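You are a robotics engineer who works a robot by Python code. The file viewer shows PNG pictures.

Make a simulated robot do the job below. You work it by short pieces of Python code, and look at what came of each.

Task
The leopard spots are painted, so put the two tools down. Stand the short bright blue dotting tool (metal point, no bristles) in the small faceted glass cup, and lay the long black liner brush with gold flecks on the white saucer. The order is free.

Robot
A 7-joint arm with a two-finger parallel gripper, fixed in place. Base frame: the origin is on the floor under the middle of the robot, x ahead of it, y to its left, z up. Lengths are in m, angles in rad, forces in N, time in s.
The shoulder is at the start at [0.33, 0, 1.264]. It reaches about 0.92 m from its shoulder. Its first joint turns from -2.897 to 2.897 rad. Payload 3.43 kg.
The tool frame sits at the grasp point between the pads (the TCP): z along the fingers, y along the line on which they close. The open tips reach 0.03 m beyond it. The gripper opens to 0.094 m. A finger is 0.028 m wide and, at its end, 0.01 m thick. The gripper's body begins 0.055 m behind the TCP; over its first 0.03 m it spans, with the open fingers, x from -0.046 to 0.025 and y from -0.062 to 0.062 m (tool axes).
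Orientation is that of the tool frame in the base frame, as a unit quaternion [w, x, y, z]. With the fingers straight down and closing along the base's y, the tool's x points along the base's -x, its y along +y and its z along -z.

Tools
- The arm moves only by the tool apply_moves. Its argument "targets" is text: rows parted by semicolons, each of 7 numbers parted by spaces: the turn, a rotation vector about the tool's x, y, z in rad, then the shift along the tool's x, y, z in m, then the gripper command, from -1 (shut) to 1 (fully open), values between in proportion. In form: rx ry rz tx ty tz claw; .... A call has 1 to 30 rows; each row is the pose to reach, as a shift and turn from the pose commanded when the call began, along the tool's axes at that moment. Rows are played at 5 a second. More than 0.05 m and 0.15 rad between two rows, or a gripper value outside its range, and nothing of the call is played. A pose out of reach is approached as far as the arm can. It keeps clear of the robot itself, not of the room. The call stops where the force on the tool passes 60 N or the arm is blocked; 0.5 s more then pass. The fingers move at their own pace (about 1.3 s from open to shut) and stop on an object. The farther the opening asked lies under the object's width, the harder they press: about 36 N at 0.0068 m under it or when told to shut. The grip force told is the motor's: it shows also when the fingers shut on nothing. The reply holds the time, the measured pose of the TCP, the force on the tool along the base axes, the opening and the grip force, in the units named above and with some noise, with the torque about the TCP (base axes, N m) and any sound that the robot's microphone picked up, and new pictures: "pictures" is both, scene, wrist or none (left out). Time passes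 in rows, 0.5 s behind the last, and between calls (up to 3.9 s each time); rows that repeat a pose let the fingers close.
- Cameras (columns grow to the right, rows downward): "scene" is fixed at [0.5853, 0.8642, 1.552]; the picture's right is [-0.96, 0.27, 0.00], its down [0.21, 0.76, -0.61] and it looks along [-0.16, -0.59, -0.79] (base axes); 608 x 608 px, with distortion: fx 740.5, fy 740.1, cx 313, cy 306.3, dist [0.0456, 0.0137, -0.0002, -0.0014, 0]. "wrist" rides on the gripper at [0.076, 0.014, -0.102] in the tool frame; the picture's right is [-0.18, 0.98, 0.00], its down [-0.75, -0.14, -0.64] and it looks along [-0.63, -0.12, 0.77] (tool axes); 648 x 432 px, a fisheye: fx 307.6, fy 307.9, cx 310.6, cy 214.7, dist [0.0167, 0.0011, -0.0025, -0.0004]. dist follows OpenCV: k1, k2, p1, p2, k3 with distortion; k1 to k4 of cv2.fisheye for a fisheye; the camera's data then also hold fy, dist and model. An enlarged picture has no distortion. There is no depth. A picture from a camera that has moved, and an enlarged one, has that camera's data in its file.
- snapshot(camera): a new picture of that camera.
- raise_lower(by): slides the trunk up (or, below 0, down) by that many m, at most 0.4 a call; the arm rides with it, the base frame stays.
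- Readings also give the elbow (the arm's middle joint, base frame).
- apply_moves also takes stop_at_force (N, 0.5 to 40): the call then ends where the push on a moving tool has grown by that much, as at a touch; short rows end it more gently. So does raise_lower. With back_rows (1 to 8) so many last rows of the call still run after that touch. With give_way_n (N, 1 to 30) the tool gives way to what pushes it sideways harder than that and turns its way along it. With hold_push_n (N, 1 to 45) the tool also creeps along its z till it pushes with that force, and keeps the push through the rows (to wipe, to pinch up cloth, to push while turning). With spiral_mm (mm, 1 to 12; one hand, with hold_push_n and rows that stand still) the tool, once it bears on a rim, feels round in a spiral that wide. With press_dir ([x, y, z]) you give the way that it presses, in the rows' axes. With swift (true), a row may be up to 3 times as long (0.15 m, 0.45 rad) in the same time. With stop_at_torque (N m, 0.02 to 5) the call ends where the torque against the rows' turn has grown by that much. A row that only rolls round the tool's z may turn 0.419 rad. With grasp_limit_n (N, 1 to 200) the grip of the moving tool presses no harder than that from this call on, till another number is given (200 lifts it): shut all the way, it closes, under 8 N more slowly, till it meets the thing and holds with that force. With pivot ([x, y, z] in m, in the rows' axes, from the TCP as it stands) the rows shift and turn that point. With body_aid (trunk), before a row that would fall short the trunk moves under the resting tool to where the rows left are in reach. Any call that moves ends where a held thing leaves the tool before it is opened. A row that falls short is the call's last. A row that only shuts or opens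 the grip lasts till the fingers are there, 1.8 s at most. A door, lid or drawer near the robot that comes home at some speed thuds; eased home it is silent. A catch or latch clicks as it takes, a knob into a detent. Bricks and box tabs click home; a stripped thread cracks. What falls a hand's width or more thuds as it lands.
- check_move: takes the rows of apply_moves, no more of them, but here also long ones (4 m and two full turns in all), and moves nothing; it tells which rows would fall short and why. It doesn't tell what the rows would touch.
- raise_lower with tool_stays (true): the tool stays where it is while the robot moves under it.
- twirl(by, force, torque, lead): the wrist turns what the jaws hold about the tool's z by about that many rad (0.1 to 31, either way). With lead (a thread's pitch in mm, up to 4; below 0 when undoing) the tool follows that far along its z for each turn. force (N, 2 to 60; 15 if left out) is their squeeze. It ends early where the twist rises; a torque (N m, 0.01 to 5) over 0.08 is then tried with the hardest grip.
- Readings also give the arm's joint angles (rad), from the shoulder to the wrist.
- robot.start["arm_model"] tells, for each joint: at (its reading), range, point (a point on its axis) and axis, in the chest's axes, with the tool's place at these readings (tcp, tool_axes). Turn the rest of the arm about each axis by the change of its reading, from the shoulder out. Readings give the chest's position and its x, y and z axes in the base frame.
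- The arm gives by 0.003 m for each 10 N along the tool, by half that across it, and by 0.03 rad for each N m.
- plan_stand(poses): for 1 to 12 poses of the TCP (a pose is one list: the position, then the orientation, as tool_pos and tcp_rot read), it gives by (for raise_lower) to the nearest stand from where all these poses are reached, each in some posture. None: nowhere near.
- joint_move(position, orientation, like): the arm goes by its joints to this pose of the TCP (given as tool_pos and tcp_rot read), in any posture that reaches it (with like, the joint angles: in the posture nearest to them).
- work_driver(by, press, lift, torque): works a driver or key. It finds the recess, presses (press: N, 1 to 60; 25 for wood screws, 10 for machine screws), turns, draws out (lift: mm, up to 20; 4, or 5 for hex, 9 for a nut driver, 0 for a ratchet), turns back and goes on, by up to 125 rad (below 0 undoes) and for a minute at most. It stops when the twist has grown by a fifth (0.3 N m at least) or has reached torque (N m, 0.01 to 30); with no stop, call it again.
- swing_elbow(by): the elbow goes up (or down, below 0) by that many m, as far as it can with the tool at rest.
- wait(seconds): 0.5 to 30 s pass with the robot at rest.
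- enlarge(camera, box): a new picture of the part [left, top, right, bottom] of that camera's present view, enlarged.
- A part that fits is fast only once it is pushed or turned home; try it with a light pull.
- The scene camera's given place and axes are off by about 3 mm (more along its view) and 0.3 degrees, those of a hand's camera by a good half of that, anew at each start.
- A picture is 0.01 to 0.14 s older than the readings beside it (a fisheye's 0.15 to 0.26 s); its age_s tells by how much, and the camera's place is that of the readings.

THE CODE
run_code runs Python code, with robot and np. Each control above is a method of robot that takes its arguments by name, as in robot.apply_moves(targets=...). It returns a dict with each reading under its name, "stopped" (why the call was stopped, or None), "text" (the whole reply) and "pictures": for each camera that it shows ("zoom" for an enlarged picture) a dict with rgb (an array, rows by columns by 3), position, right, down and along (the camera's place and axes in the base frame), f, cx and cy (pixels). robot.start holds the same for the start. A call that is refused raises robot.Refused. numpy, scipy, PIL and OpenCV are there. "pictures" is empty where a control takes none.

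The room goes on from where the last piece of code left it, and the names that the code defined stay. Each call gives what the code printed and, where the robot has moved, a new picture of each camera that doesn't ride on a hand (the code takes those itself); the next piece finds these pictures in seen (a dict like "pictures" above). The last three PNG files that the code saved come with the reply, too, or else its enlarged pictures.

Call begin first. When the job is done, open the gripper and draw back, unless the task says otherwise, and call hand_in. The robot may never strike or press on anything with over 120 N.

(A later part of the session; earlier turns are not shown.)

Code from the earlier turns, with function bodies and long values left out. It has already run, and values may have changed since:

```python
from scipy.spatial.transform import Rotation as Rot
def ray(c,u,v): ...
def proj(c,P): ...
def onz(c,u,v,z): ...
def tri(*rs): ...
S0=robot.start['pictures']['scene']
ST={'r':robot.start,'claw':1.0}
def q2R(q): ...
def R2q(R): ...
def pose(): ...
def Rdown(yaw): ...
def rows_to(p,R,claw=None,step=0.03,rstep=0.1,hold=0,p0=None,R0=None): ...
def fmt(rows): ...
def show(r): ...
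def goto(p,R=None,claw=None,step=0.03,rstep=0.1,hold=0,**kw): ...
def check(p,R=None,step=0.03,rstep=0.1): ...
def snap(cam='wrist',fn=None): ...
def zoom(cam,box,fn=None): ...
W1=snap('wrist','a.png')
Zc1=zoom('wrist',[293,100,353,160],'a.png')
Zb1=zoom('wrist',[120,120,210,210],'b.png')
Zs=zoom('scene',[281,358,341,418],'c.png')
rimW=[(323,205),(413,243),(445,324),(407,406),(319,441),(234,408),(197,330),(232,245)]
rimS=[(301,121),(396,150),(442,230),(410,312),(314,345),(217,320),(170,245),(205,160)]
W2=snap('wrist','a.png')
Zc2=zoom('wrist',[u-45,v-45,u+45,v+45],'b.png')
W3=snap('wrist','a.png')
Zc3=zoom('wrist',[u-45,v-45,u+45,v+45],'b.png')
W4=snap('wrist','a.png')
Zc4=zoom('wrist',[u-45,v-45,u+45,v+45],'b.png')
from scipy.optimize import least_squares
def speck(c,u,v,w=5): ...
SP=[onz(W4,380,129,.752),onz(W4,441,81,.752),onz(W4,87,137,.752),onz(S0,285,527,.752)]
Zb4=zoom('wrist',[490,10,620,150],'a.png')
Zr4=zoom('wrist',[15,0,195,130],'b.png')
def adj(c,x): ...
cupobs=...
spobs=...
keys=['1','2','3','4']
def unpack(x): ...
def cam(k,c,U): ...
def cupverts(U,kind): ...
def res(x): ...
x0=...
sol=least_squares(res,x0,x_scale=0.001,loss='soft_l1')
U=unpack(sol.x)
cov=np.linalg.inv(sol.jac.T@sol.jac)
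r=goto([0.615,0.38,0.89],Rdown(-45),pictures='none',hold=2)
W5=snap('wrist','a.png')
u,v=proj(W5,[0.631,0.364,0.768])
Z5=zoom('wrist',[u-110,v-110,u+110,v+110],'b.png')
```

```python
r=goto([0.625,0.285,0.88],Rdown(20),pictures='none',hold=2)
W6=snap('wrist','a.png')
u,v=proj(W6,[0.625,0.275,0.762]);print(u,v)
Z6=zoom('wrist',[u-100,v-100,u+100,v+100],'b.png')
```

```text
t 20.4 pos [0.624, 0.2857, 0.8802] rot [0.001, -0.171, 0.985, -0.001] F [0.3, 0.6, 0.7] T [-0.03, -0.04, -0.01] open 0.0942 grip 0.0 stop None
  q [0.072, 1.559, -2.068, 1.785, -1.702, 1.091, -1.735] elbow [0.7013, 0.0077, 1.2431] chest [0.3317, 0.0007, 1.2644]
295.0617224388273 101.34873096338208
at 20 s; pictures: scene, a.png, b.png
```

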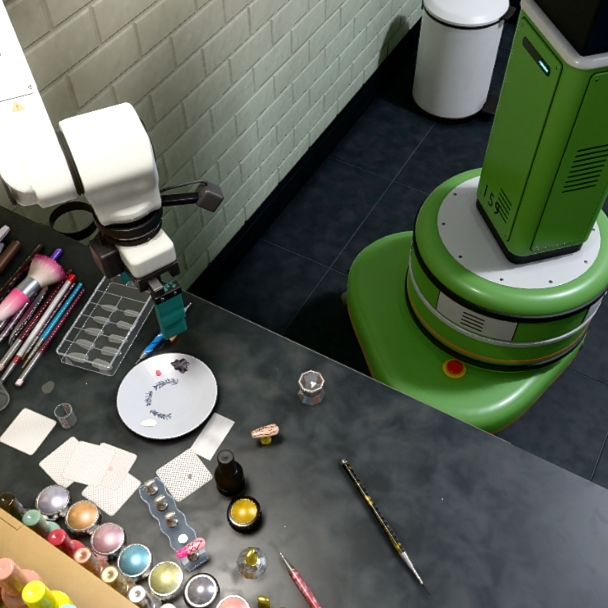

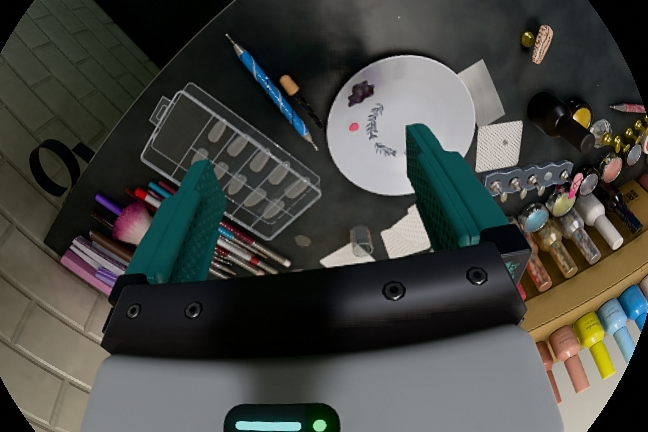

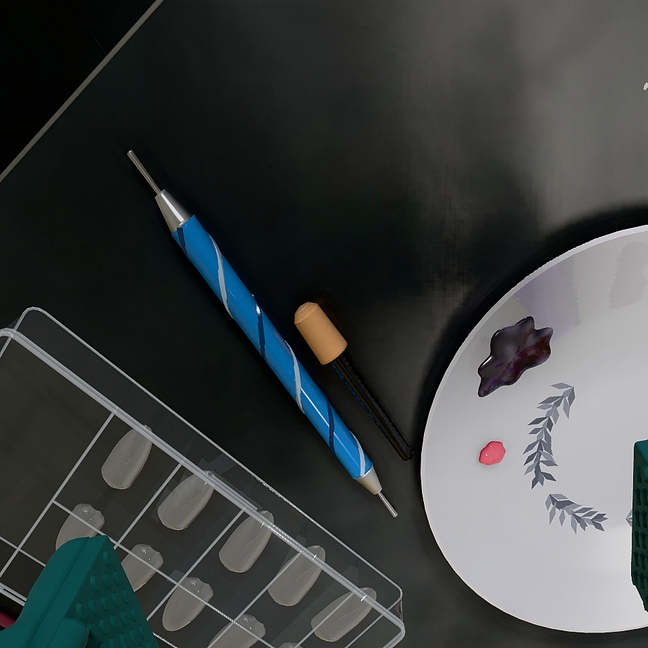

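```python
r=goto([0.55,0.40,0.93],Rdown(-30),pictures='none')
r=goto([0.432,0.565,0.87],Rdown(-76),pictures='none',hold=2)
W7=snap('wrist','a.png')
u,v=proj(W7,[0.428,0.575,0.762]);print(u,v)
Z7=zoom('wrist',[u-120,max(0,v-120),u+120,max(0,v-120)+240],'b.png')
ZS2=zoom('scene',[105,330,230,455],'c.png')
```

```text
t 22.9 pos [0.5506, 0.4023, 0.9301] rot [0.0, 0.258, 0.966, 0.0] F [0.0, -0.6, 0.0] T [0.0, 0.02, 0.01] open 0.0942 grip 0.1 stop None
  q [-0.232, 1.555, -1.911, 1.679, -1.625, 1.234, -0.695] elbow [0.6818, 0.1181, 1.2436] chest [0.3316, 0.0008, 1.2644]
t 25.3 pos [0.4325, 0.5625, 0.8697] rot [-0.001, 0.616, 0.788, -0.002] F [0.0, -0.9, -0.7] T [-0.02, 0.02, 0.0] open 0.0942 grip 0.0 stop None
  q [-0.782, 1.381, -1.85, 1.096, -1.614, 1.236, 0.098] elbow [0.5631, 0.2835, 1.1846] chest [0.3316, 0.0008, 1.2644]
307.74201669210015 94.42622770726163
at 25 s; pictures: scene, a.png, b.png, c.png
```

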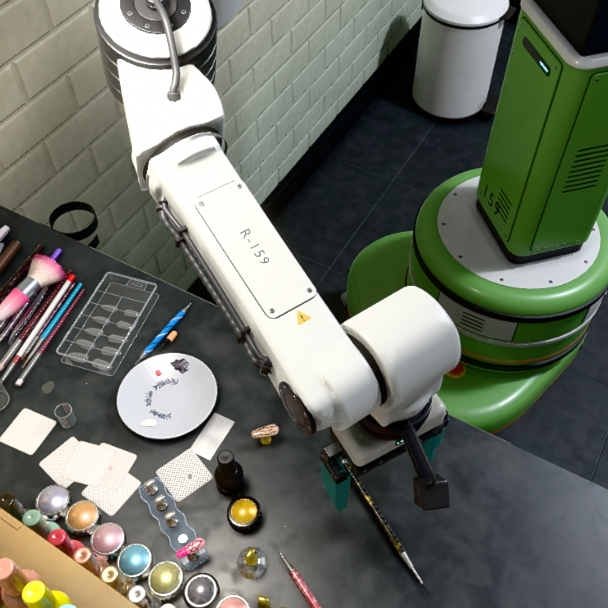

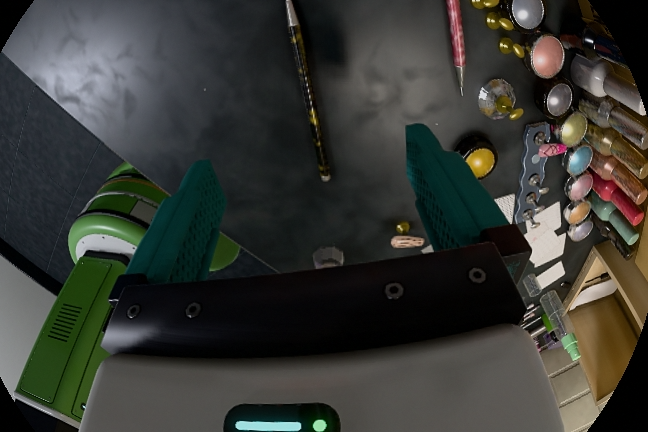

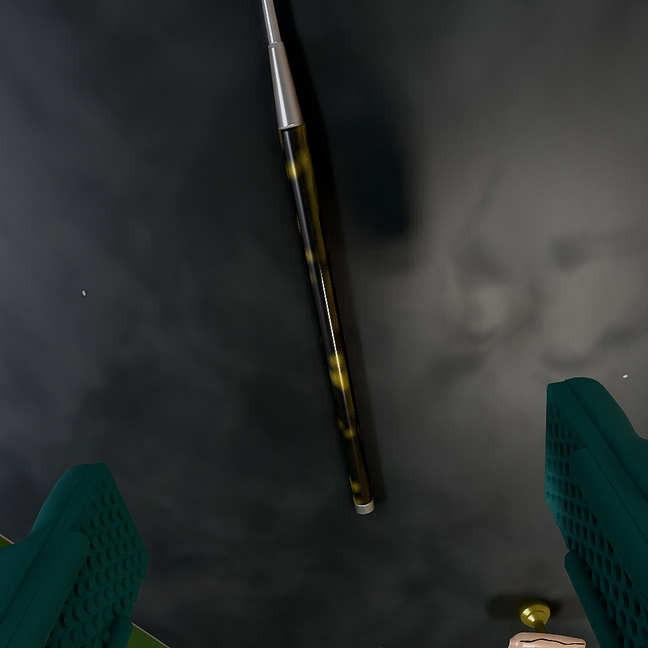

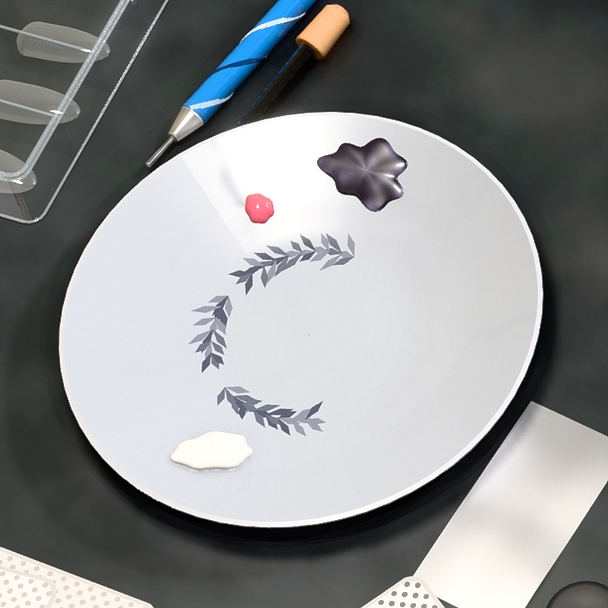

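```python
cw=lambda c: adj(c,U['w']); cs=lambda c: adj(c,U['s'])
print('butt',tri(ray(cw(Z7),364.5,510),ray(cw(Zr4),590,574.5),ray(cs(S0),343.3,460.3)))
print('ferr',tri(ray(cw(Z7),291,127),ray(cw(Zr4),323,486.5)))
print('ferr2',tri(ray(cw(Z7),275.5,44),ray(cw(Zr4),282,472.5)))
print('bl far',tri(ray(cw(Z6),130,152),ray(cw(Zb4),245,626),ray(cw(Zb1),207,143)))
print('bl near',tri(ray(cw(Z6),395,515),ray(cw(Z5),295,539),ray(cs(ZS2),148,165)))
print('speck',tri(ray(cw(Z7),84,293),ray(cw(Zr4),436,642.5),ray(cw(W2),539.1,149.5)))
print('speck',tri(ray(cw(Z7),625,376.5),ray(cw(Zr4),513,290)))
print('red',tri(ray(cw(Z6),491,453),ray(cw(Z5),269,466),ray(cs(ZS2),259,208),ray(cw(Zb4),271,406)))
print('leaf',tri(ray(cw(Z6),574,386),ray(cw(Z5),250,389),ray(cs(ZS2),354,257),ray(cw(Zb4),198,431)))
```

```text
butt (array([0.449 , 0.4986, 0.7597]), [0.0011961376055882494, 0.0008459293084137603, 0.0015118174068965617])
ferr (array([0.4181, 0.6205, 0.7604]), [0.0009355999169931693, 0.0009355999169932825])
ferr2 (array([0.4138, 0.6373, 0.7594]), [0.0008791073748834353, 0.0008791073748833602])
bl far (array([0.5809, 0.2229, 0.765 ]), [0.0014329622658356318, 0.001374148053154211, 0.0005968118625487544])
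bl near (array([0.6655, 0.3001, 0.7637]), [0.0005595312768947993, 0.0013664840315325173, 0.000901534004601306])
speck (array([0.3542, 0.5726, 0.7561]), [0.0010126582255494774, 0.0003631333400348044, 0.0010034791130503669])
speck (array([0.5332, 0.5558, 0.7542]), [0.00021443208797644907, 0.00021443208797658126])
red (array([0.639 , 0.3233, 0.767 ]), [0.00024739564257689526, 0.0014430804337744363, 0.0005814949645381643, 0.001119989251160249])
leaf (array([0.6181, 0.3419, 0.7635]), [0.00030435510600860984, 0.0024039625511707383, 0.0009190586388215792, 0.001691679362369268])
at 25 s; pictures: none, as the robot has not moved
```

```python
butt=np.array([0.449,0.4986,0.76]); fer=np.array([0.4181,0.6205,0.76])
db=(butt-fer)/np.linalg.norm(butt-fer); yawb=np.degrees(np.arctan2(db[1],db[0])); print(yawb)
G=butt-db*0.068
claw=lambda w: w/0.047-1
r=goto([G[0],G[1],0.81],Rdown(yawb),claw=claw(0.03),step=0.02,pictures='none',hold=3)
W8=snap('wrist','a.png')
Z8=zoom('wrist',[230,60,390,220],'b.png')
u,v=proj(cs(S0),[G[0],G[1],0.785]); ZS8=zoom('scene',[u-50,v-50,u+50,v+50],'c.png')
```

```text
-75.77590219040671
t 26.6 pos [0.4325, 0.5669, 0.8099] rot [0.002, 0.616, 0.788, -0.001] F [-0.1, -0.7, 0.1] T [-0.04, 0.0, -0.02] open 0.0304 grip 0.1 stop None
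  q [-0.836, 1.283, -1.876, 0.953, -1.641, 1.166, 0.033] elbow [0.5415, 0.2847, 1.1474] chest [0.3316, 0.0008, 1.2644]
at 27 s; pictures: scene, a.png, b.png, c.png
```

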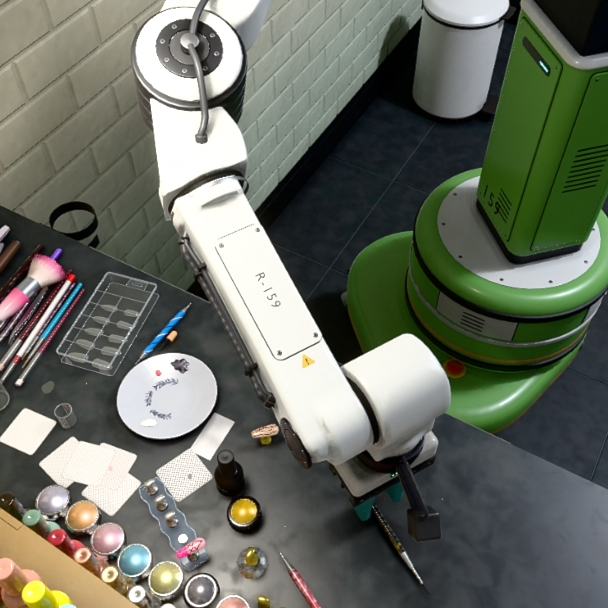

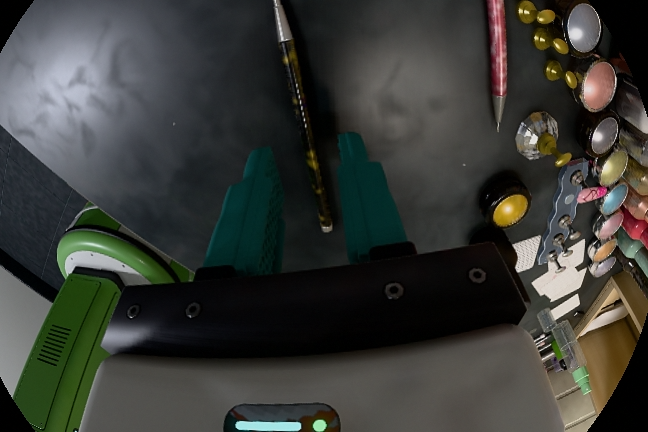

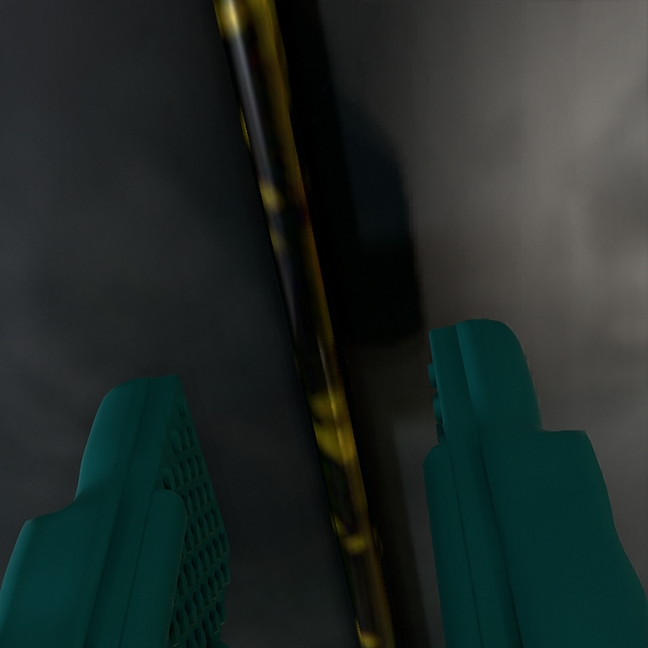

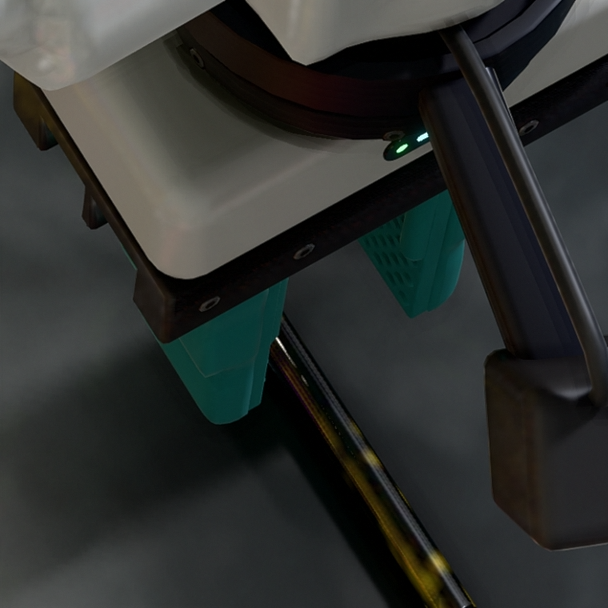

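```python
p8,R8=pose()
for s in (-1,1):
    P=p8+R8@np.array([0.014,s*0.0152,0.03]); print(proj(Z8,P),proj(cw(Z8),P))
r=goto([G[0],G[1],0.795],Rdown(yawb),step=0.01,pictures='none',hold=2)
r=goto([G[0],G[1],0.778],Rdown(yawb),step=0.001,pictures='none',stop_at_force=2.5)
print(r['text'])
r=robot.wait(seconds=0.5); ST['r']=r; show(r)
```

```text
[199.3428 355.6871] [195.3108 332.5465]
[434.9631 314.57  ] [432.4081 290.434 ]
t 27.5 pos [0.431, 0.5644, 0.7942] rot [0.001, 0.613, 0.79, 0.003] F [0.3, -0.6, 1.3] T [0.01, 0.0, -0.02] open 0.0304 grip 0.0 stop None
  q [-0.838, 1.262, -1.887, 0.942, -1.656, 1.138, 0.026] elbow [0.5388, 0.2831, 1.1402] chest [0.3316, 0.0008, 1.2644]
t 31.6 pos [0.433, 0.5627, 0.7807] rot [-0.003, 0.612, 0.791, 0.001] F [-0.1, -0.5, 1.0] T [-0.03, -0.01, -0.02] open 0.0304 grip 0.0 stop stopped in row 17: the force on the tool changed by as much as was asked; the commanded pose now lies on the row's line, as far along as the tool got
  q [-0.848, 1.234, -1.885, 0.899, -1.655, 1.117, -0.003] elbow [0.533, 0.2815, 1.1327] chest [0.3316, 0.0008, 1.2644]
clock: 31.6
tool_pos: [0.433, 0.5627, 0.7807]
tcp_rot: [-0.003, 0.612, 0.791, 0.001]
contact_force: [-0.1, -0.5, 1.0]
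torque: [-0.03, -0.01, -0.02]
opening: 0.0304
finger_force: 0.0
joint angles: [-0.848, 1.234, -1.885, 0.899, -1.655, 1.117, -0.003]
elbow: [0.533, 0.2815, 1.1327]
joints allow a turn about the tool's z of: [2.967, -2.967]
trunk travel left (down, up): [-0.46, 0.15]
chest position: [0.3316, 0.0008, 1.2644]
chest axes: [[1.0, 0.0, -0.0001], [0.0, 1.0, -0.0001], [0.0001, 0.0001, 1.0]]
stopped in row 17: the force on the tool changed by as much as was asked; the commanded pose now lies on the row's line, as far along as the tool got
t 32.1 pos [0.4331, 0.5627, 0.7807] rot [-0.003, 0.612, 0.791, 0.001] F [0.4, -1.2, 1.5] T [-0.04, -0.04, -0.02] open 0.0304 grip 0.2 stop None
  q [-0.848, 1.234, -1.885, 0.899, -1.655, 1.117, -0.003] elbow [0.533, 0.2815, 1.1327] chest [0.3316, 0.0008, 1.2644]
at 32 s; pictures: scene
```

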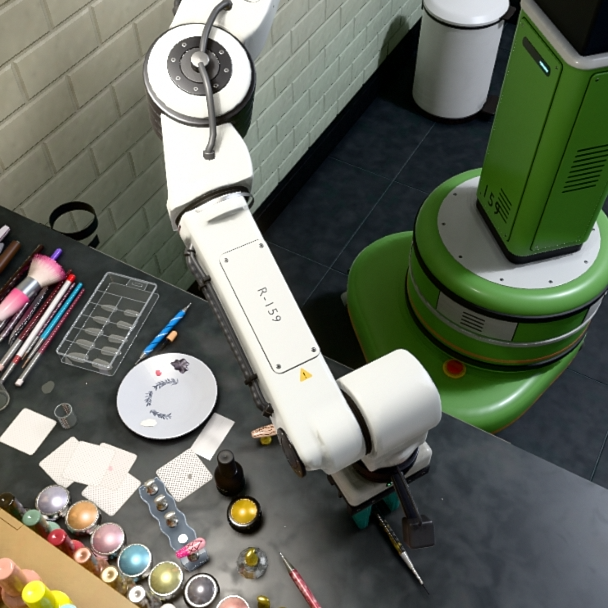

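```python
ZT=0.7807
W9=snap('wrist','a.png'); p9,R9=pose()
Z9=zoom('wrist',[230,60,390,220],'b.png')
u,v=proj(cs(S0),[G[0],G[1],0.765]); ZS9=zoom('scene',[u-50,v-50,u+50,v+50],'c.png')
for k in (2,3):
    P=[*U['sp'][k],U['zt']]
    for n,c in dict(W7=W7,W8=W8,W9=W9).items():
        uv=proj(cw(c),P); print(k,n,uv,speck(c,*uv,w=9))
```

```text
2 W7 [208.176   92.7054] (np.float64(204.37841726618706), np.float64(89.09928057553957), np.float64(50.333333333333336))
2 W8 [178.0697 127.0597] (np.float64(173.4124809741248), np.float64(123.71385083713851), np.float64(55.333333333333336))
2 W9 [155.8419 146.8307] (np.float64(152.2642706131078), np.float64(141.27167019027485), np.float64(68.33333333333334))
3 W7 [438.5444 128.3906] (np.float64(436.5009861932939), np.float64(123.70216962524655), np.float64(58.0))
3 W8 [467.7962 168.64  ] (np.float64(463.82870928829914), np.float64(164.5090470446321), np.float64(63.666666666666664))
3 W9 [485.58   194.7719] (np.float64(484.4659427443238), np.float64(189.68805528134254), np.float64(88.0))
at 32 s; pictures: a.png, b.png, c.png
```

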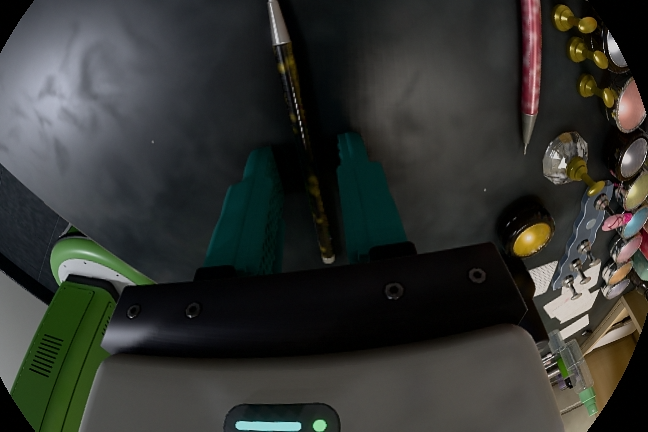

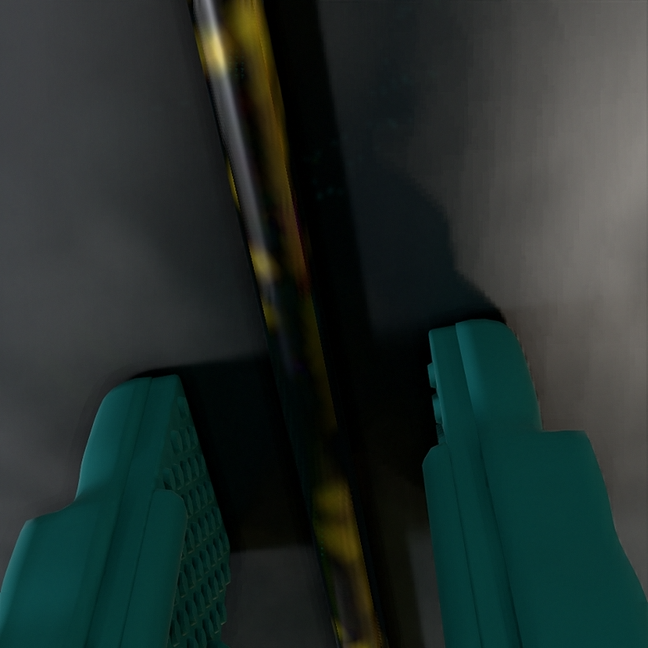

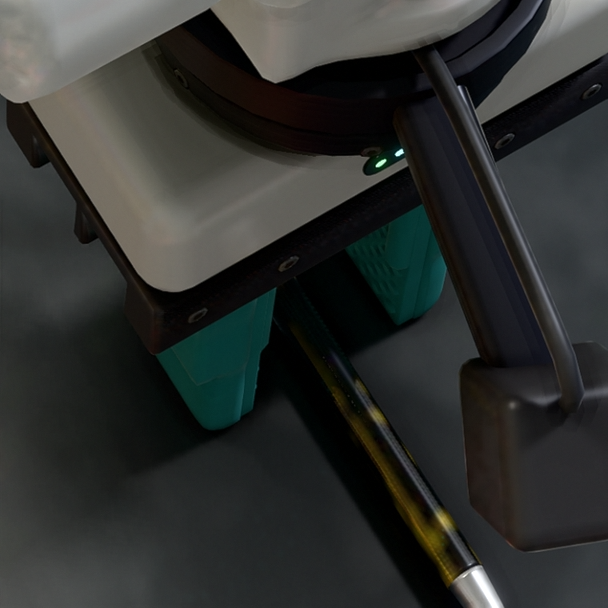

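```python
keys=['1','2','3','4','5','6','7','8','9']
PT={'sp0':[('S',S0,(277.1,368.8)),('1',W1,(269.5,113)),('2',W2,(240.6,132.1)),('3',W3,(302.5,150.9)),('4',W4,(379.2,130.2))],
'sp2':[('S',S0,(441.8,498.6)),('1',W1,(480.7,126.8)),('2',W2,(539.1,149.5)),('4',Zr4,(436,642.5)),('7',Z7,(84,293)),('8',W8,(173.4,123.7)),('9',W9,(152.3,141.3))],
'sp1':[('4',Zb4,(84,562)),('5',Z5,(51.5,274))],
'sp3':[('S',S0,(284.4,526)),('4',Zr4,(513,290)),('7',Z7,(625,376.5)),('8',W8,(463.8,164.5)),('9',W9,(484.5,189.7))],
'butt':[('7',Z7,(364.5,510)),('4',Zr4,(590,574.5)),('S',S0,(343.3,460.3))],
'ferr':[('7',Z7,(291,127)),('4',Zr4,(323,486.5))],
'ferr2':[('7',Z7,(275.5,44)),('4',Zr4,(282,472.5))],
'blfar':[('6',Z6,(130,152)),('4',Zb4,(245,626)),('1',Zb1,(207,143))],
'blnear':[('6',Z6,(395,515)),('5',Z5,(295,539)),('S',ZS2,(148,165))],
'red':[('6',Z6,(491,453)),('5',Z5,(269,466)),('S',ZS2,(259,208)),('4',Zb4,(271,406))],
}
names=list(PT)
def unpack(x):
    n=12+6*len(keys)
    return dict(w=x[0:6],s=x[6:12],v={k:x[12+6*i:18+6*i] for i,k in enumerate(keys)},cup=x[n:n+12],pt=dict(zip(names,x[n+12:n+12+3*len(names)].reshape(-1,3))),fing=x[-2:])
def res(x):
    U=unpack(x);o=[]
    for k,c,kind,pts in cupobs:
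        cc=cam(k,c,U);V=cupverts(U,kind)
        q=(V-cc['position'])@np.array([cc['right'],cc['down'],cc['along']]).T
        uv=q[:,:2]/q[:,2:]*cc['f']+[cc['cx'],cc['cy']]
        for p in pts:
            d=uv-np.array(p); o+=list(d[np.argmin((d**2).sum(1))]/3.)
    for n in names:
        for k,c,p in PT[n]:
            o+=list((proj(cam(k,c,U),U['pt'][n])-np.array(p))/(0.5 if 'dist' in c else 1.5))
        if n.startswith('sp'): o.append((U['pt'][n][2]-0.751)/0.001)
    for s,p in ((-1,(179,376)),(1,(429,330))):
        o+=list((proj(adj(Z9,U['w']),p9+R9@np.array([U['fing'][0],s*U['fing'][1],0.03]))-p)/3)
    o+=list(U['w']/[.003,.003,.003,.002,.002,.002])+list(U['s']/[.005,.005,.005,.003,.003,.005])
    for k in keys:o+=list(U['v'][k]/[.002,.002,.002,.0007,.0007,.0007])
    o.append(U['cup'][-1])
    return np.array(o)
p0=[tri(*[ray(c,*p) for k,c,p in PT[n]])[0] for n in names]
x0=np.r_[np.zeros(12+6*len(keys)),0.461,0.401,0.574,0.785,0.0165,0.754,0.0167,0.768,0.769,0.009,0.013,0,np.ravel(p0),0.012,0.016]
sol=least_squares(res,x0,x_scale=0.001,loss='soft_l1')
U=unpack(sol.x)
for k,v in U.items(): print(k,v)
print(np.sqrt(np.mean(sol.fun**2)),np.abs(sol.fun).max())
```

```text
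w [ 0.0012  0.007   0.0005 -0.0003  0.      0.0021]
s [ 0.0021 -0.0014 -0.0019 -0.0012  0.0009 -0.0042]
v {'1': array([ 0.0006,  0.0004,  0.0015,  0.0002, -0.0001, -0.0014]), '2': array([ 0.0004, -0.0004, -0.0001,  0.    , -0.0002,  0.0002]), '3': array([ 0.0005,  0.0002, -0.0014, -0.0004,  0.0001,  0.0001]), '4': array([-0.0002,  0.0011, -0.0023, -0.001 , -0.0002,  0.0005]), '5': array([ 0.0014, -0.0005,  0.0003, -0.0001, -0.0008, -0.0001]), '6': array([-0.0011, -0.0004,  0.0004, -0.0001,  0.0005,  0.0001]), '7': array([-0.0006,  0.0001,  0.0011,  0.0006,  0.0003, -0.    ]), '8': array([ 0.    ,  0.0013,  0.0004,  0.0012,  0.    , -0.0004]), '9': array([-0.0003,  0.0001, -0.0004,  0.0001,  0.0002,  0.0007])}
cup [0.4609 0.4015 0.5764 0.7838 0.0163 0.7543 0.017  0.7667 0.7678 0.0091
 0.0128 0.    ]
pt {'sp0': array([0.4887, 0.3513, 0.7503]), 'sp2': array([0.3532, 0.5731, 0.7513]), 'sp1': array([0.5507, 0.337 , 0.7509]), 'sp3': array([0.5339, 0.5567, 0.7517]), 'butt': array([0.4492, 0.5002, 0.7565]), 'ferr': array([0.4184, 0.6212, 0.7582]), 'ferr2': array([0.414 , 0.638 , 0.7571]), 'blfar': array([0.5822, 0.2212, 0.7576]), 'blnear': array([0.6666, 0.3003, 0.7573]), 'red': array([0.6399, 0.3241, 0.7614])}
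fing [0.0131 0.0162]
0.8045434139880667 6.230395848505054
at 32 s; pictures: none, as the robot has not moved
```

```python
from scipy.ndimage import map_coordinates
def rimpts(k,c,C,R,z,w=25):
    cc=cam(k,c,U); g=c['rgb'].astype(float).mean(2); out=[]
    for a in np.linspace(0,2*np.pi,60,endpoint=False):
        e=np.array([np.cos(a),np.sin(a),0]); P=np.array([*C,z])
        u0=proj(cc,P+e*(R-0.006)); u1=proj(cc,P+e*(R+0.008))
        t=np.linspace(0,1,120); uv=u0+np.outer(t,u1-u0)
        if uv.min()<1 or uv.max()>g.shape[0]-2: continue
        s=map_coordinates(g,[uv[:,1],uv[:,0]],order=1)
        if s[:10].mean()<80 or s[-25:].max()>70: continue
        th=(s[:10].mean()+s[-10:].mean())/2
        i=np.where(s>th)[0][-1]; out.append((k,c,uv[i]))
    return out
obs=[]
for k,c in (('5',Z5),('4',Zb4),('6',Z6),('S',ZS2)):
    o=rimpts(k,c,[0.632,0.365],0.062,0.768); print(k,len(o)); obs+=o
rays=[ray(cam(k,c,U),*p) for k,c,p in obs]
def rr(x): return [np.linalg.norm((o+d*(x[2]-o[2])/d[2])[:2]-x[:2])-x[3] for o,d in rays]
s=least_squares(rr,[0.632,0.365,0.768,0.062],loss='soft_l1',f_scale=0.0005); SA=s.x; print('saucer',SA,np.std(s.fun))
print('leaf',tri(ray(cam('6',Z6,U),574,386),ray(cam('5',Z5,U),250,389),ray(cs(ZS2),354,257)))
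print('dot',tri(ray(cam('4',Zb4,U),205,358),ray(cs(ZS2),309,334)))
print('white',onz(cs(ZS2),212,450,0.762),'black',onz(cs(ZS2),368,172,0.762))
p,R=pose()
r=goto(p+[0,0,0.0013],R,pictures='none')
r=goto(pose()[0],pose()[1],claw=-1,pictures='none',hold=3,grasp_limit_n=20)
Z10=zoom('wrist',[230,60,390,220],'b.png')
```

```text
5 49
4 39
6 23
S 42
saucer [0.6332 0.3626 0.7689 0.0604] 0.00032619502993388566
leaf (array([0.6188, 0.3432, 0.7578]), [0.0007477534291401973, 0.0008740262505118006, 0.0001346528591926661])
dot (array([0.6336, 0.3622, 0.7568]), [0.00018235224057391308, 0.00018235224057372733])
white [0.6614 0.3924 0.762 ] black [0.6109 0.3211 0.762 ]
t 32.6 pos [0.4334, 0.5619, 0.7819] rot [-0.003, 0.612, 0.791, 0.001] F [-0.2, 0.4, 0.8] T [0.0, -0.01, 0.01] open 0.0304 grip 0.1 stop None
  q [-0.845, 1.237, -1.885, 0.906, -1.655, 1.119, -0.002] elbow [0.5337, 0.2825, 1.132] chest [0.3316, 0.0008, 1.2644]
t 35.4 pos [0.4329, 0.5625, 0.782] rot [-0.002, 0.612, 0.791, -0.004] F [-0.8, 0.3, 1.6] T [0.0, 0.02, -0.02] open 0.0064 grip 29.5 stop None
  q [-0.85, 1.234, -1.881, 0.895, -1.646, 1.126, -0.01] elbow [0.5315, 0.2849, 1.1302] chest [0.3316, 0.0008, 1.2644]
at 35 s; pictures: scene, b.png
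```

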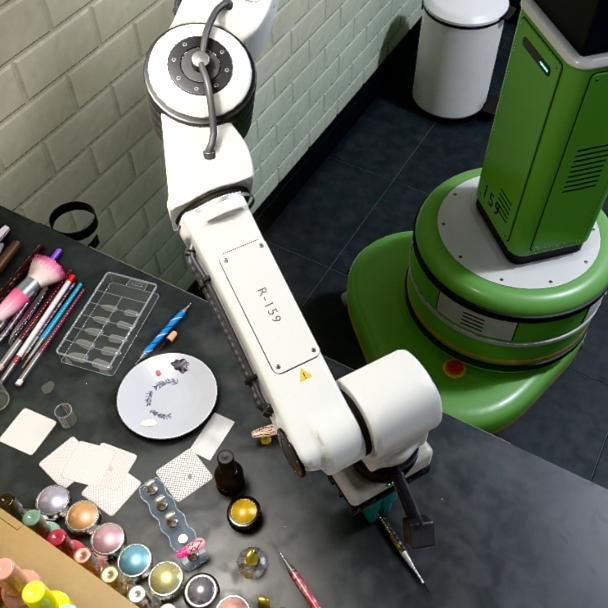

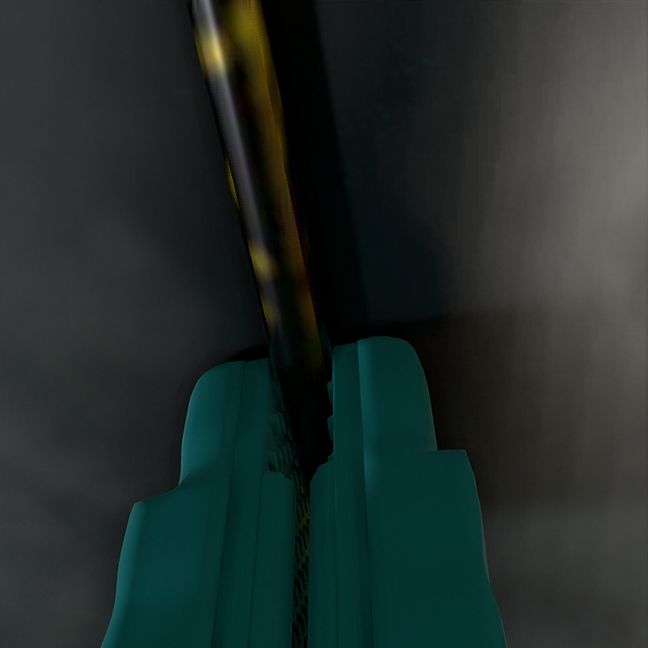

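```python
pg,Rg=pose()
r=goto(pg+[0,0,0.03],Rg,step=0.008,pictures='none')
r=goto(pg+[0,0,0.13],Rg,step=0.025,pictures='none')
Z11=zoom('wrist',[200,0,420,220],'a.png')
yawS=5; eS=np.array([np.cos(np.radians(yawS)),np.sin(np.radians(yawS)),0])
CS=np.array([SA[0],SA[1],0])
Gs=CS+eS*(0.050-0.0644)
r=goto([Gs[0],Gs[1],0.912],Rdown(yawS),step=0.02,rstep=0.08,pictures='none',hold=1)
W12=snap('wrist','b.png')
```

```text
t 36.6 pos [0.4317, 0.5641, 0.8108] rot [-0.002, 0.612, 0.791, -0.004] F [0.3, 0.0, 0.7] T [0.0, -0.02, 0.01] open 0.0064 grip 29.9 stop None
  q [-0.822, 1.285, -1.876, 0.972, -1.639, 1.164, 0.028] elbow [0.5431, 0.2837, 1.1479] chest [0.3316, 0.0008, 1.2644]
t 38.0 pos [0.4333, 0.5609, 0.9123] rot [-0.002, 0.612, 0.791, -0.004] F [-0.3, 0.2, -0.2] T [-0.01, -0.02, 0.0] open 0.0064 grip 29.6 stop None
  q [-0.75, 1.445, -1.826, 1.169, -1.581, 1.29, 0.113] elbow [0.5778, 0.276, 1.2075] chest [0.3316, 0.0009, 1.2644]
t 42.1 pos [0.6165, 0.3608, 0.9127] rot [0.003, -0.042, 0.999, 0.0] F [0.3, -1.0, -0.5] T [0.0, -0.01, -0.02] open 0.0064 grip 29.4 stop None
  q [-0.086, 1.552, -1.958, 1.649, -1.632, 1.183, -1.473] elbow [0.6976, 0.0684, 1.2429] chest [0.3316, 0.0008, 1.2644]
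at 42 s; pictures: scene, a.png, b.png
```

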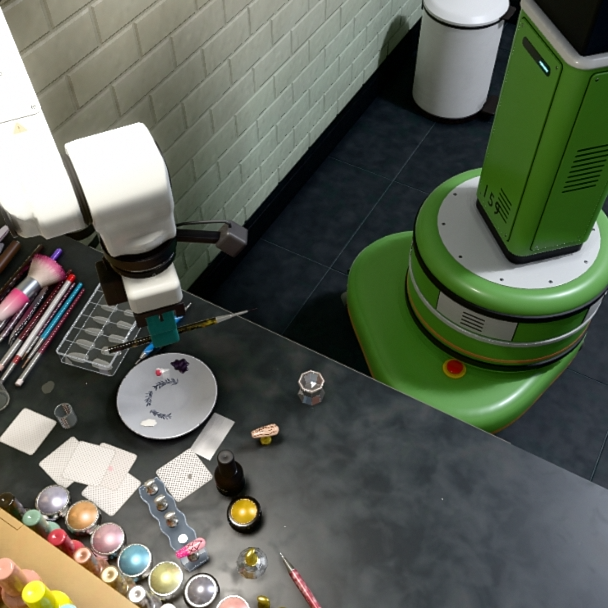

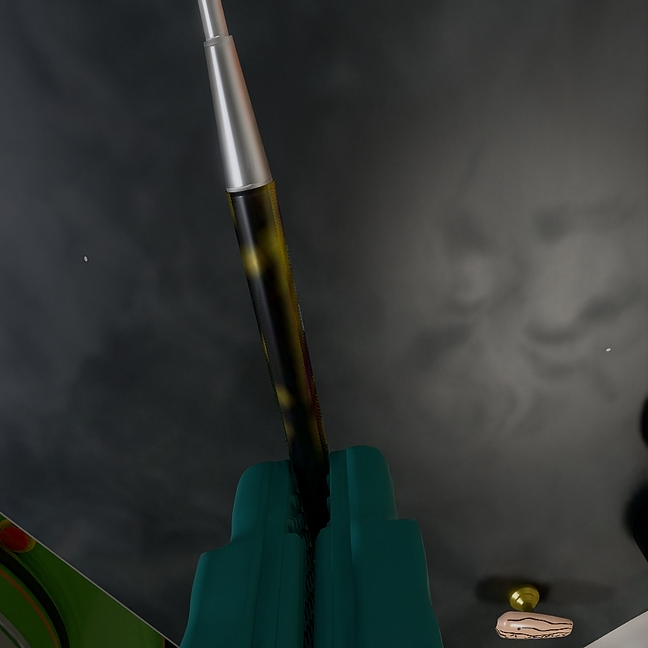

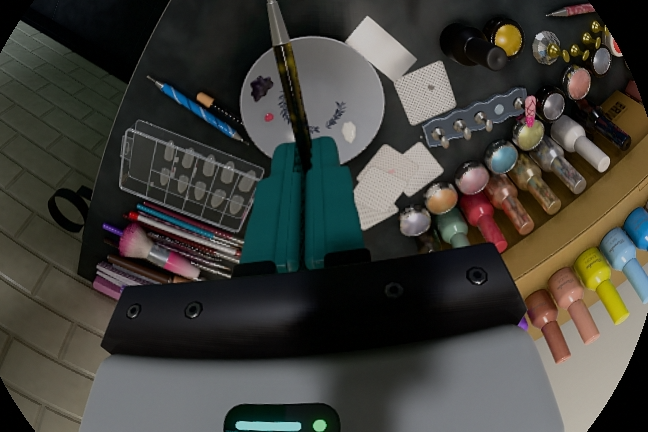

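```python
Rs=Rdown(yawS)@Rot.from_euler('y',2.3,degrees=True).as_matrix()
Ps=np.array([Gs[0],Gs[1],0.767])-Rs@np.array([0,0,0.031]); print(Ps)
r=goto(Ps+[0,0,0.03],Rs,step=0.015,pictures='none')
r=goto(Ps+[0,0,0.008],Rs,step=0.005,pictures='none',hold=2)
W13=snap('wrist','a.png')
ZS13=zoom('scene',[105,310,265,470],'b.png')
Z13=zoom('wrist',[200,0,420,220],'c.png')
```

```text
[0.6201 0.3614 0.798 ]
t 43.8 pos [0.6205, 0.3617, 0.8263] rot [-0.02, -0.041, 0.999, 0.002] F [0.3, 0.5, 0.3] T [-0.05, 0.01, -0.02] open 0.0064 grip 30.2 stop None
  q [-0.113, 1.398, -2.037, 1.485, -1.677, 1.091, -1.569] elbow [0.6901, 0.0745, 1.1854] chest [0.3316, 0.0007, 1.2644]
t 45.3 pos [0.6206, 0.3601, 0.8067] rot [-0.02, -0.046, 0.999, -0.003] F [0.2, 0.7, 0.0] T [0.01, -0.01, -0.01] open 0.0064 grip 29.6 stop None
  q [-0.127, 1.365, -2.054, 1.44, -1.688, 1.075, -1.595] elbow [0.6833, 0.0789, 1.1701] chest [0.3317, 0.0007, 1.2644]
at 45 s; pictures: scene, a.png, b.png, c.png
```

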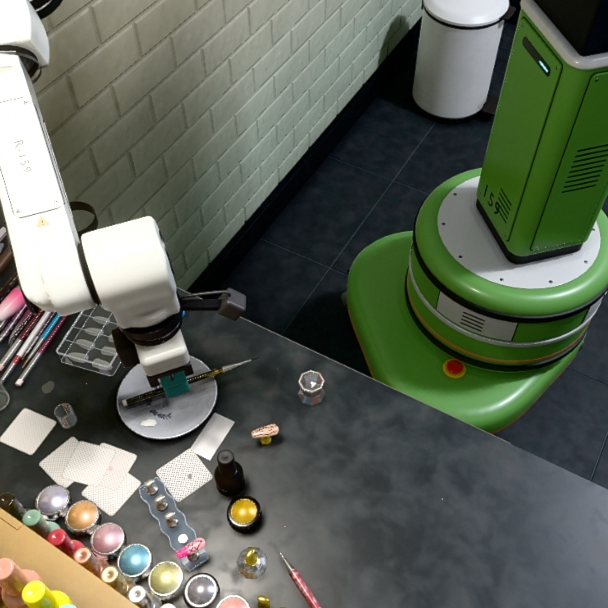

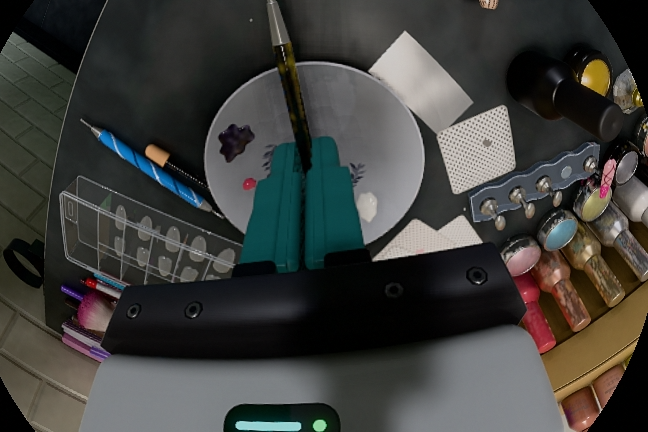

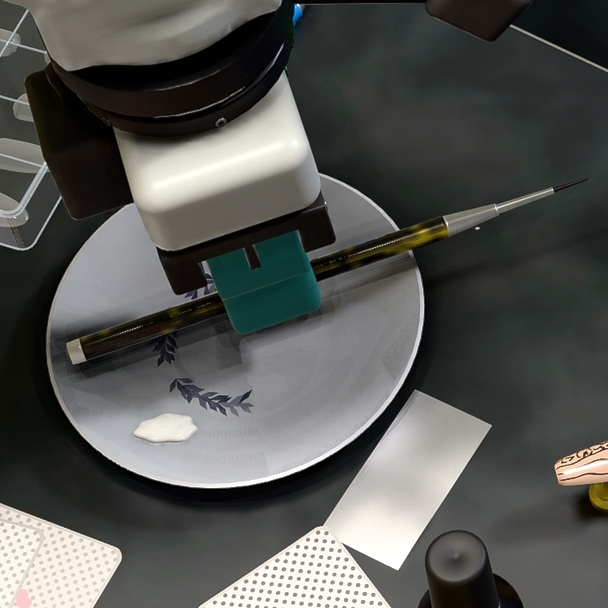

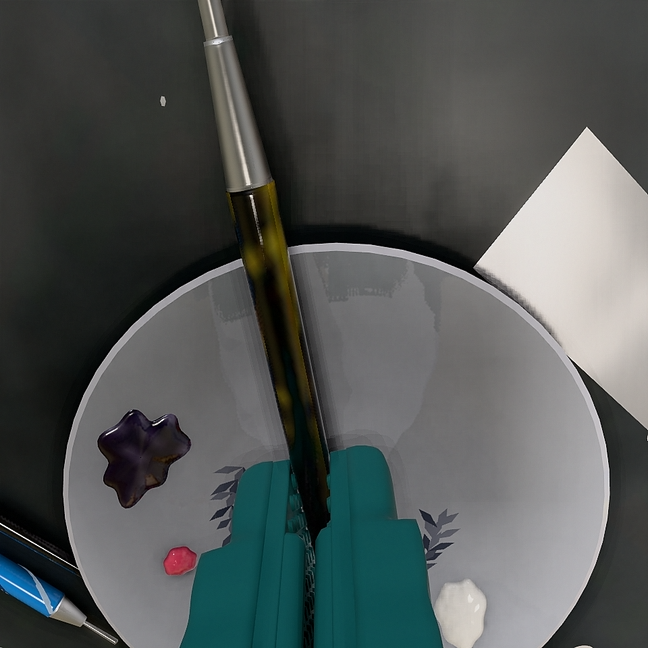

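```python
p,R=pose()
def intool(P): return R.T@(P-p)
def onplane(c,u,v,p0,n):
    o,d=ray(c,u,v); return o+d*((p0-o)@n)/(d@n)
for a,b in (((249,187),(446,225)),((217,41),(498,210))):
    P,e=tri(ray(cw(Z13),*a),ray(cs(ZS13),*b)); print(P,e,intool(P))
for uv in ((68,353),(446,225),(498,210),(553,190),(588,179)):
    P=onplane(cs(ZS13),*uv,p,R[:,1]); print(P,intool(P))
```

```text
[0.5614 0.3543 0.7821] [7.770502392640464e-05, 7.770502392661468e-05] [ 0.0584 -0.0002  0.027 ]
[0.544  0.3525 0.7812] [6.84469368637374e-05, 6.844693686380599e-05] [ 0.0759 -0.0004  0.0286]
[0.6863 0.366  0.7764] [-0.0672 -0.      0.0277]
[0.5615 0.3545 0.7824] [ 0.0583 -0.      0.0266]
[0.544  0.3529 0.7818] [ 0.0759 -0.      0.028 ]
[0.5251 0.3512 0.7835] [0.0949 0.     0.0271]
[0.513  0.3501 0.7836] [ 0.107  -0.      0.0274]
at 45 s; pictures: none, as the robot has not moved
```

```python
Rs=Rdown(yawS)@Rot.from_euler('y',-0.3,degrees=True).as_matrix()
Gs=CS+eS*0.0054
Ps=np.array([Gs[0],Gs[1],0.7999]); print(Ps)
r=goto(Ps+[0,0,0.007],Rs,step=0.005,pictures='none',hold=2)
r=goto(Ps+[0,0,0.0005],Rs,step=0.001,pictures='none',stop_at_force=2.0)
ZS14=zoom('scene',[95,320,255,480],'b.png')
Z14=zoom('wrist',[200,0,420,220],'c.png')
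```

```text
[0.6386 0.363  0.7999]
t 46.6 pos [0.6401, 0.3638, 0.8066] rot [0.001, -0.044, 0.999, 0.002] F [0.4, -0.3, -1.0] T [0.01, 0.0, -0.01] open 0.0064 grip 30.1 stop None
  q [-0.129, 1.377, -2.056, 1.417, -1.71, 1.063, -1.597] elbow [0.6846, 0.08, 1.1758] chest [0.3317, 0.0007, 1.2644]
t 48.2 pos [0.637, 0.363, 0.8014] rot [0.005, -0.044, 0.999, 0.001] F [-0.6, 1.1, 0.7] T [0.07, -0.01, 0.04] open 0.0064 grip 29.5 stop None
  q [-0.136, 1.368, -2.065, 1.414, -1.724, 1.058, -1.585] elbow [0.6828, 0.0821, 1.1727] chest [0.3317, 0.0007, 1.2643]
at 48 s; pictures: scene, b.png, c.png
```

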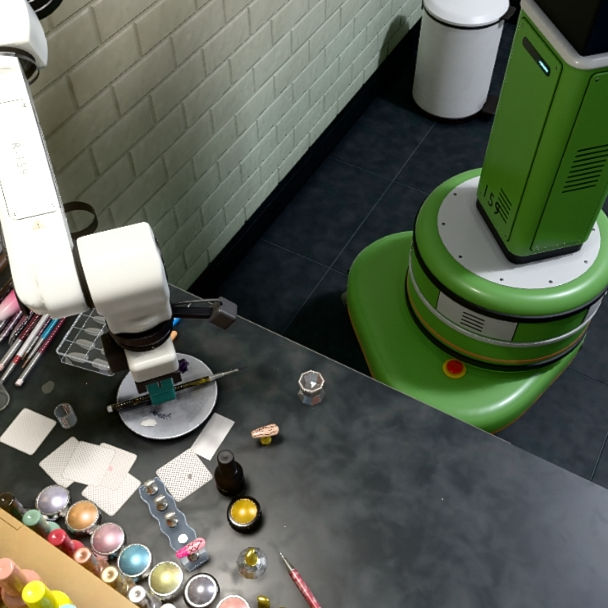

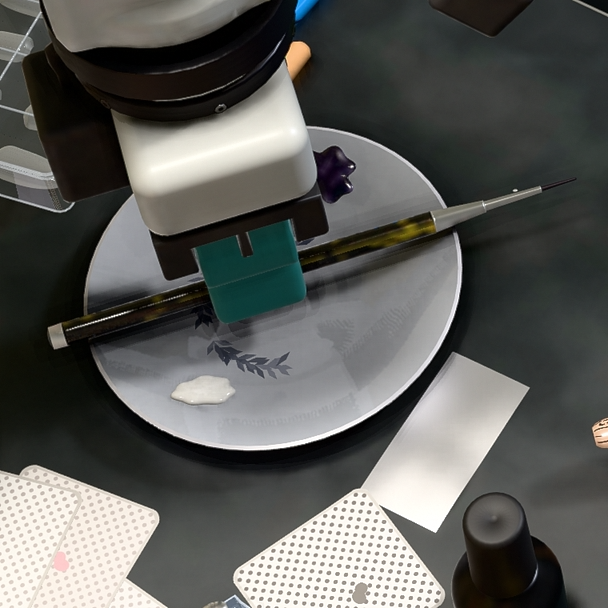

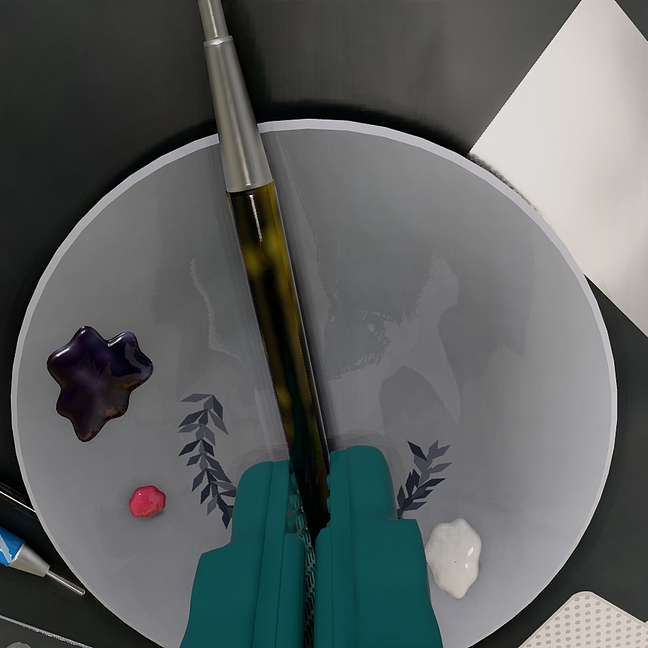

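```python
def rel(t=(0,0,0),rv=(0,0,0),claw=None,n=1,hold=0,base=True,**kw):
    p,R=pose(); t=np.array(t,float); rv=np.array(rv,float)
    if base: t=R.T@t; rv=R.T@rv
    if claw is None: claw=ST['claw']
    rows=[list(rv*(i+1)/n)+list(t*(i+1)/n)+[claw] for i in range(n)]; rows+=[rows[-1]]*hold
    kw.setdefault('pictures','none')
    r=robot.apply_moves(targets=fmt(rows),**kw); ST['r']=r; ST['claw']=claw; show(r); return r
r=rel([0,0,-0.0013],n=3,stop_at_force=2.0)
r=robot.wait(seconds=0.5); ST['r']=r; show(r)
Z15=zoom('wrist',[200,0,420,220],'a.png')
```

```text
t 49.0 pos [0.6367, 0.3622, 0.8006] rot [0.005, -0.044, 0.999, 0.001] F [0.3, 0.2, -0.5] T [0.03, 0.01, -0.03] open 0.0064 grip 29.6 stop None
  q [-0.136, 1.368, -2.066, 1.414, -1.726, 1.056, -1.585] elbow [0.6803, 0.0815, 1.1725] chest [0.3317, 0.0007, 1.2644]
t 49.5 pos [0.6376, 0.3627, 0.8] rot [0.005, -0.044, 0.999, 0.001] F [-0.4, 0.0, -0.1] T [0.02, -0.02, -0.02] open 0.0064 grip 30.0 stop None
  q [-0.136, 1.367, -2.066, 1.412, -1.726, 1.054, -1.585] elbow [0.6803, 0.0815, 1.1725] chest [0.3317, 0.0007, 1.2644]
at 50 s; pictures: scene, a.png
```

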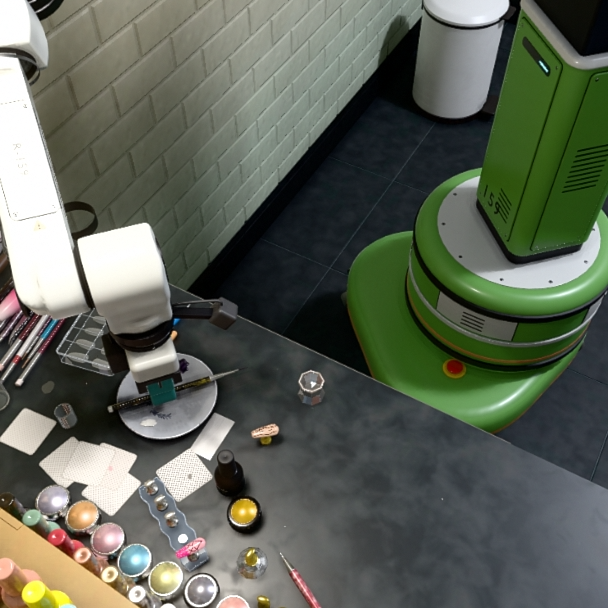

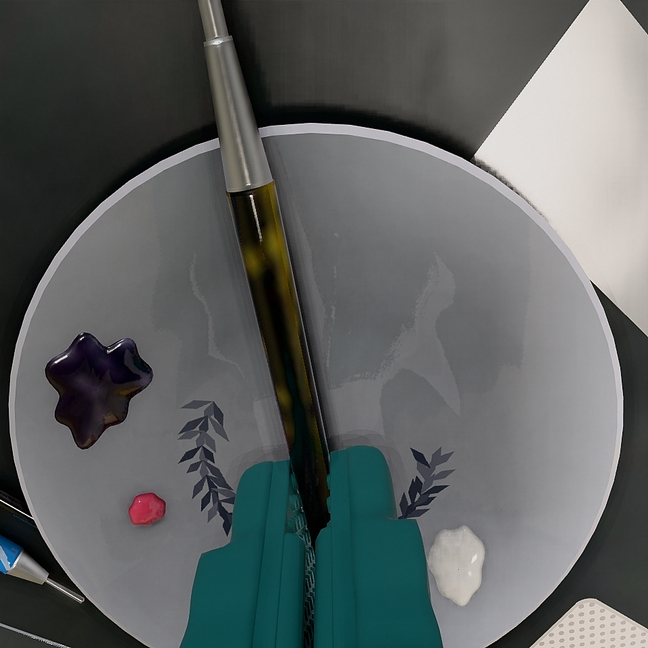

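```python
r=rel(claw=claw(0.015),hold=3)
Z16=zoom('wrist',[200,0,420,220],'a.png')
r=robot.wait(seconds=3); ST['r']=r; show(r)
Z17=zoom('wrist',[200,0,420,220],'b.png')
ZS17=zoom('scene',[95,320,255,480],'c.png')
```

```text
t 50.9 pos [0.6378, 0.3627, 0.7996] rot [0.005, -0.044, 0.999, 0.001] F [-0.8, 0.1, 0.1] T [0.0, 0.04, -0.01] open 0.0151 grip 0.1 stop None
  q [-0.138, 1.367, -2.066, 1.41, -1.726, 1.054, -1.587] elbow [0.6803, 0.0815, 1.1725] chest [0.3317, 0.0007, 1.2644]
t 53.9 pos [0.6378, 0.3627, 0.7996] rot [0.005, -0.044, 0.999, 0.001] F [-0.4, -0.5, 0.5] T [0.01, -0.02, -0.01] open 0.0151 grip 0.1 stop None
  q [-0.138, 1.367, -2.066, 1.41, -1.726, 1.054, -1.587] elbow [0.6803, 0.0815, 1.1725] chest [0.3317, 0.0007, 1.2644]
at 54 s; pictures: scene, a.png, b.png, c.png
```

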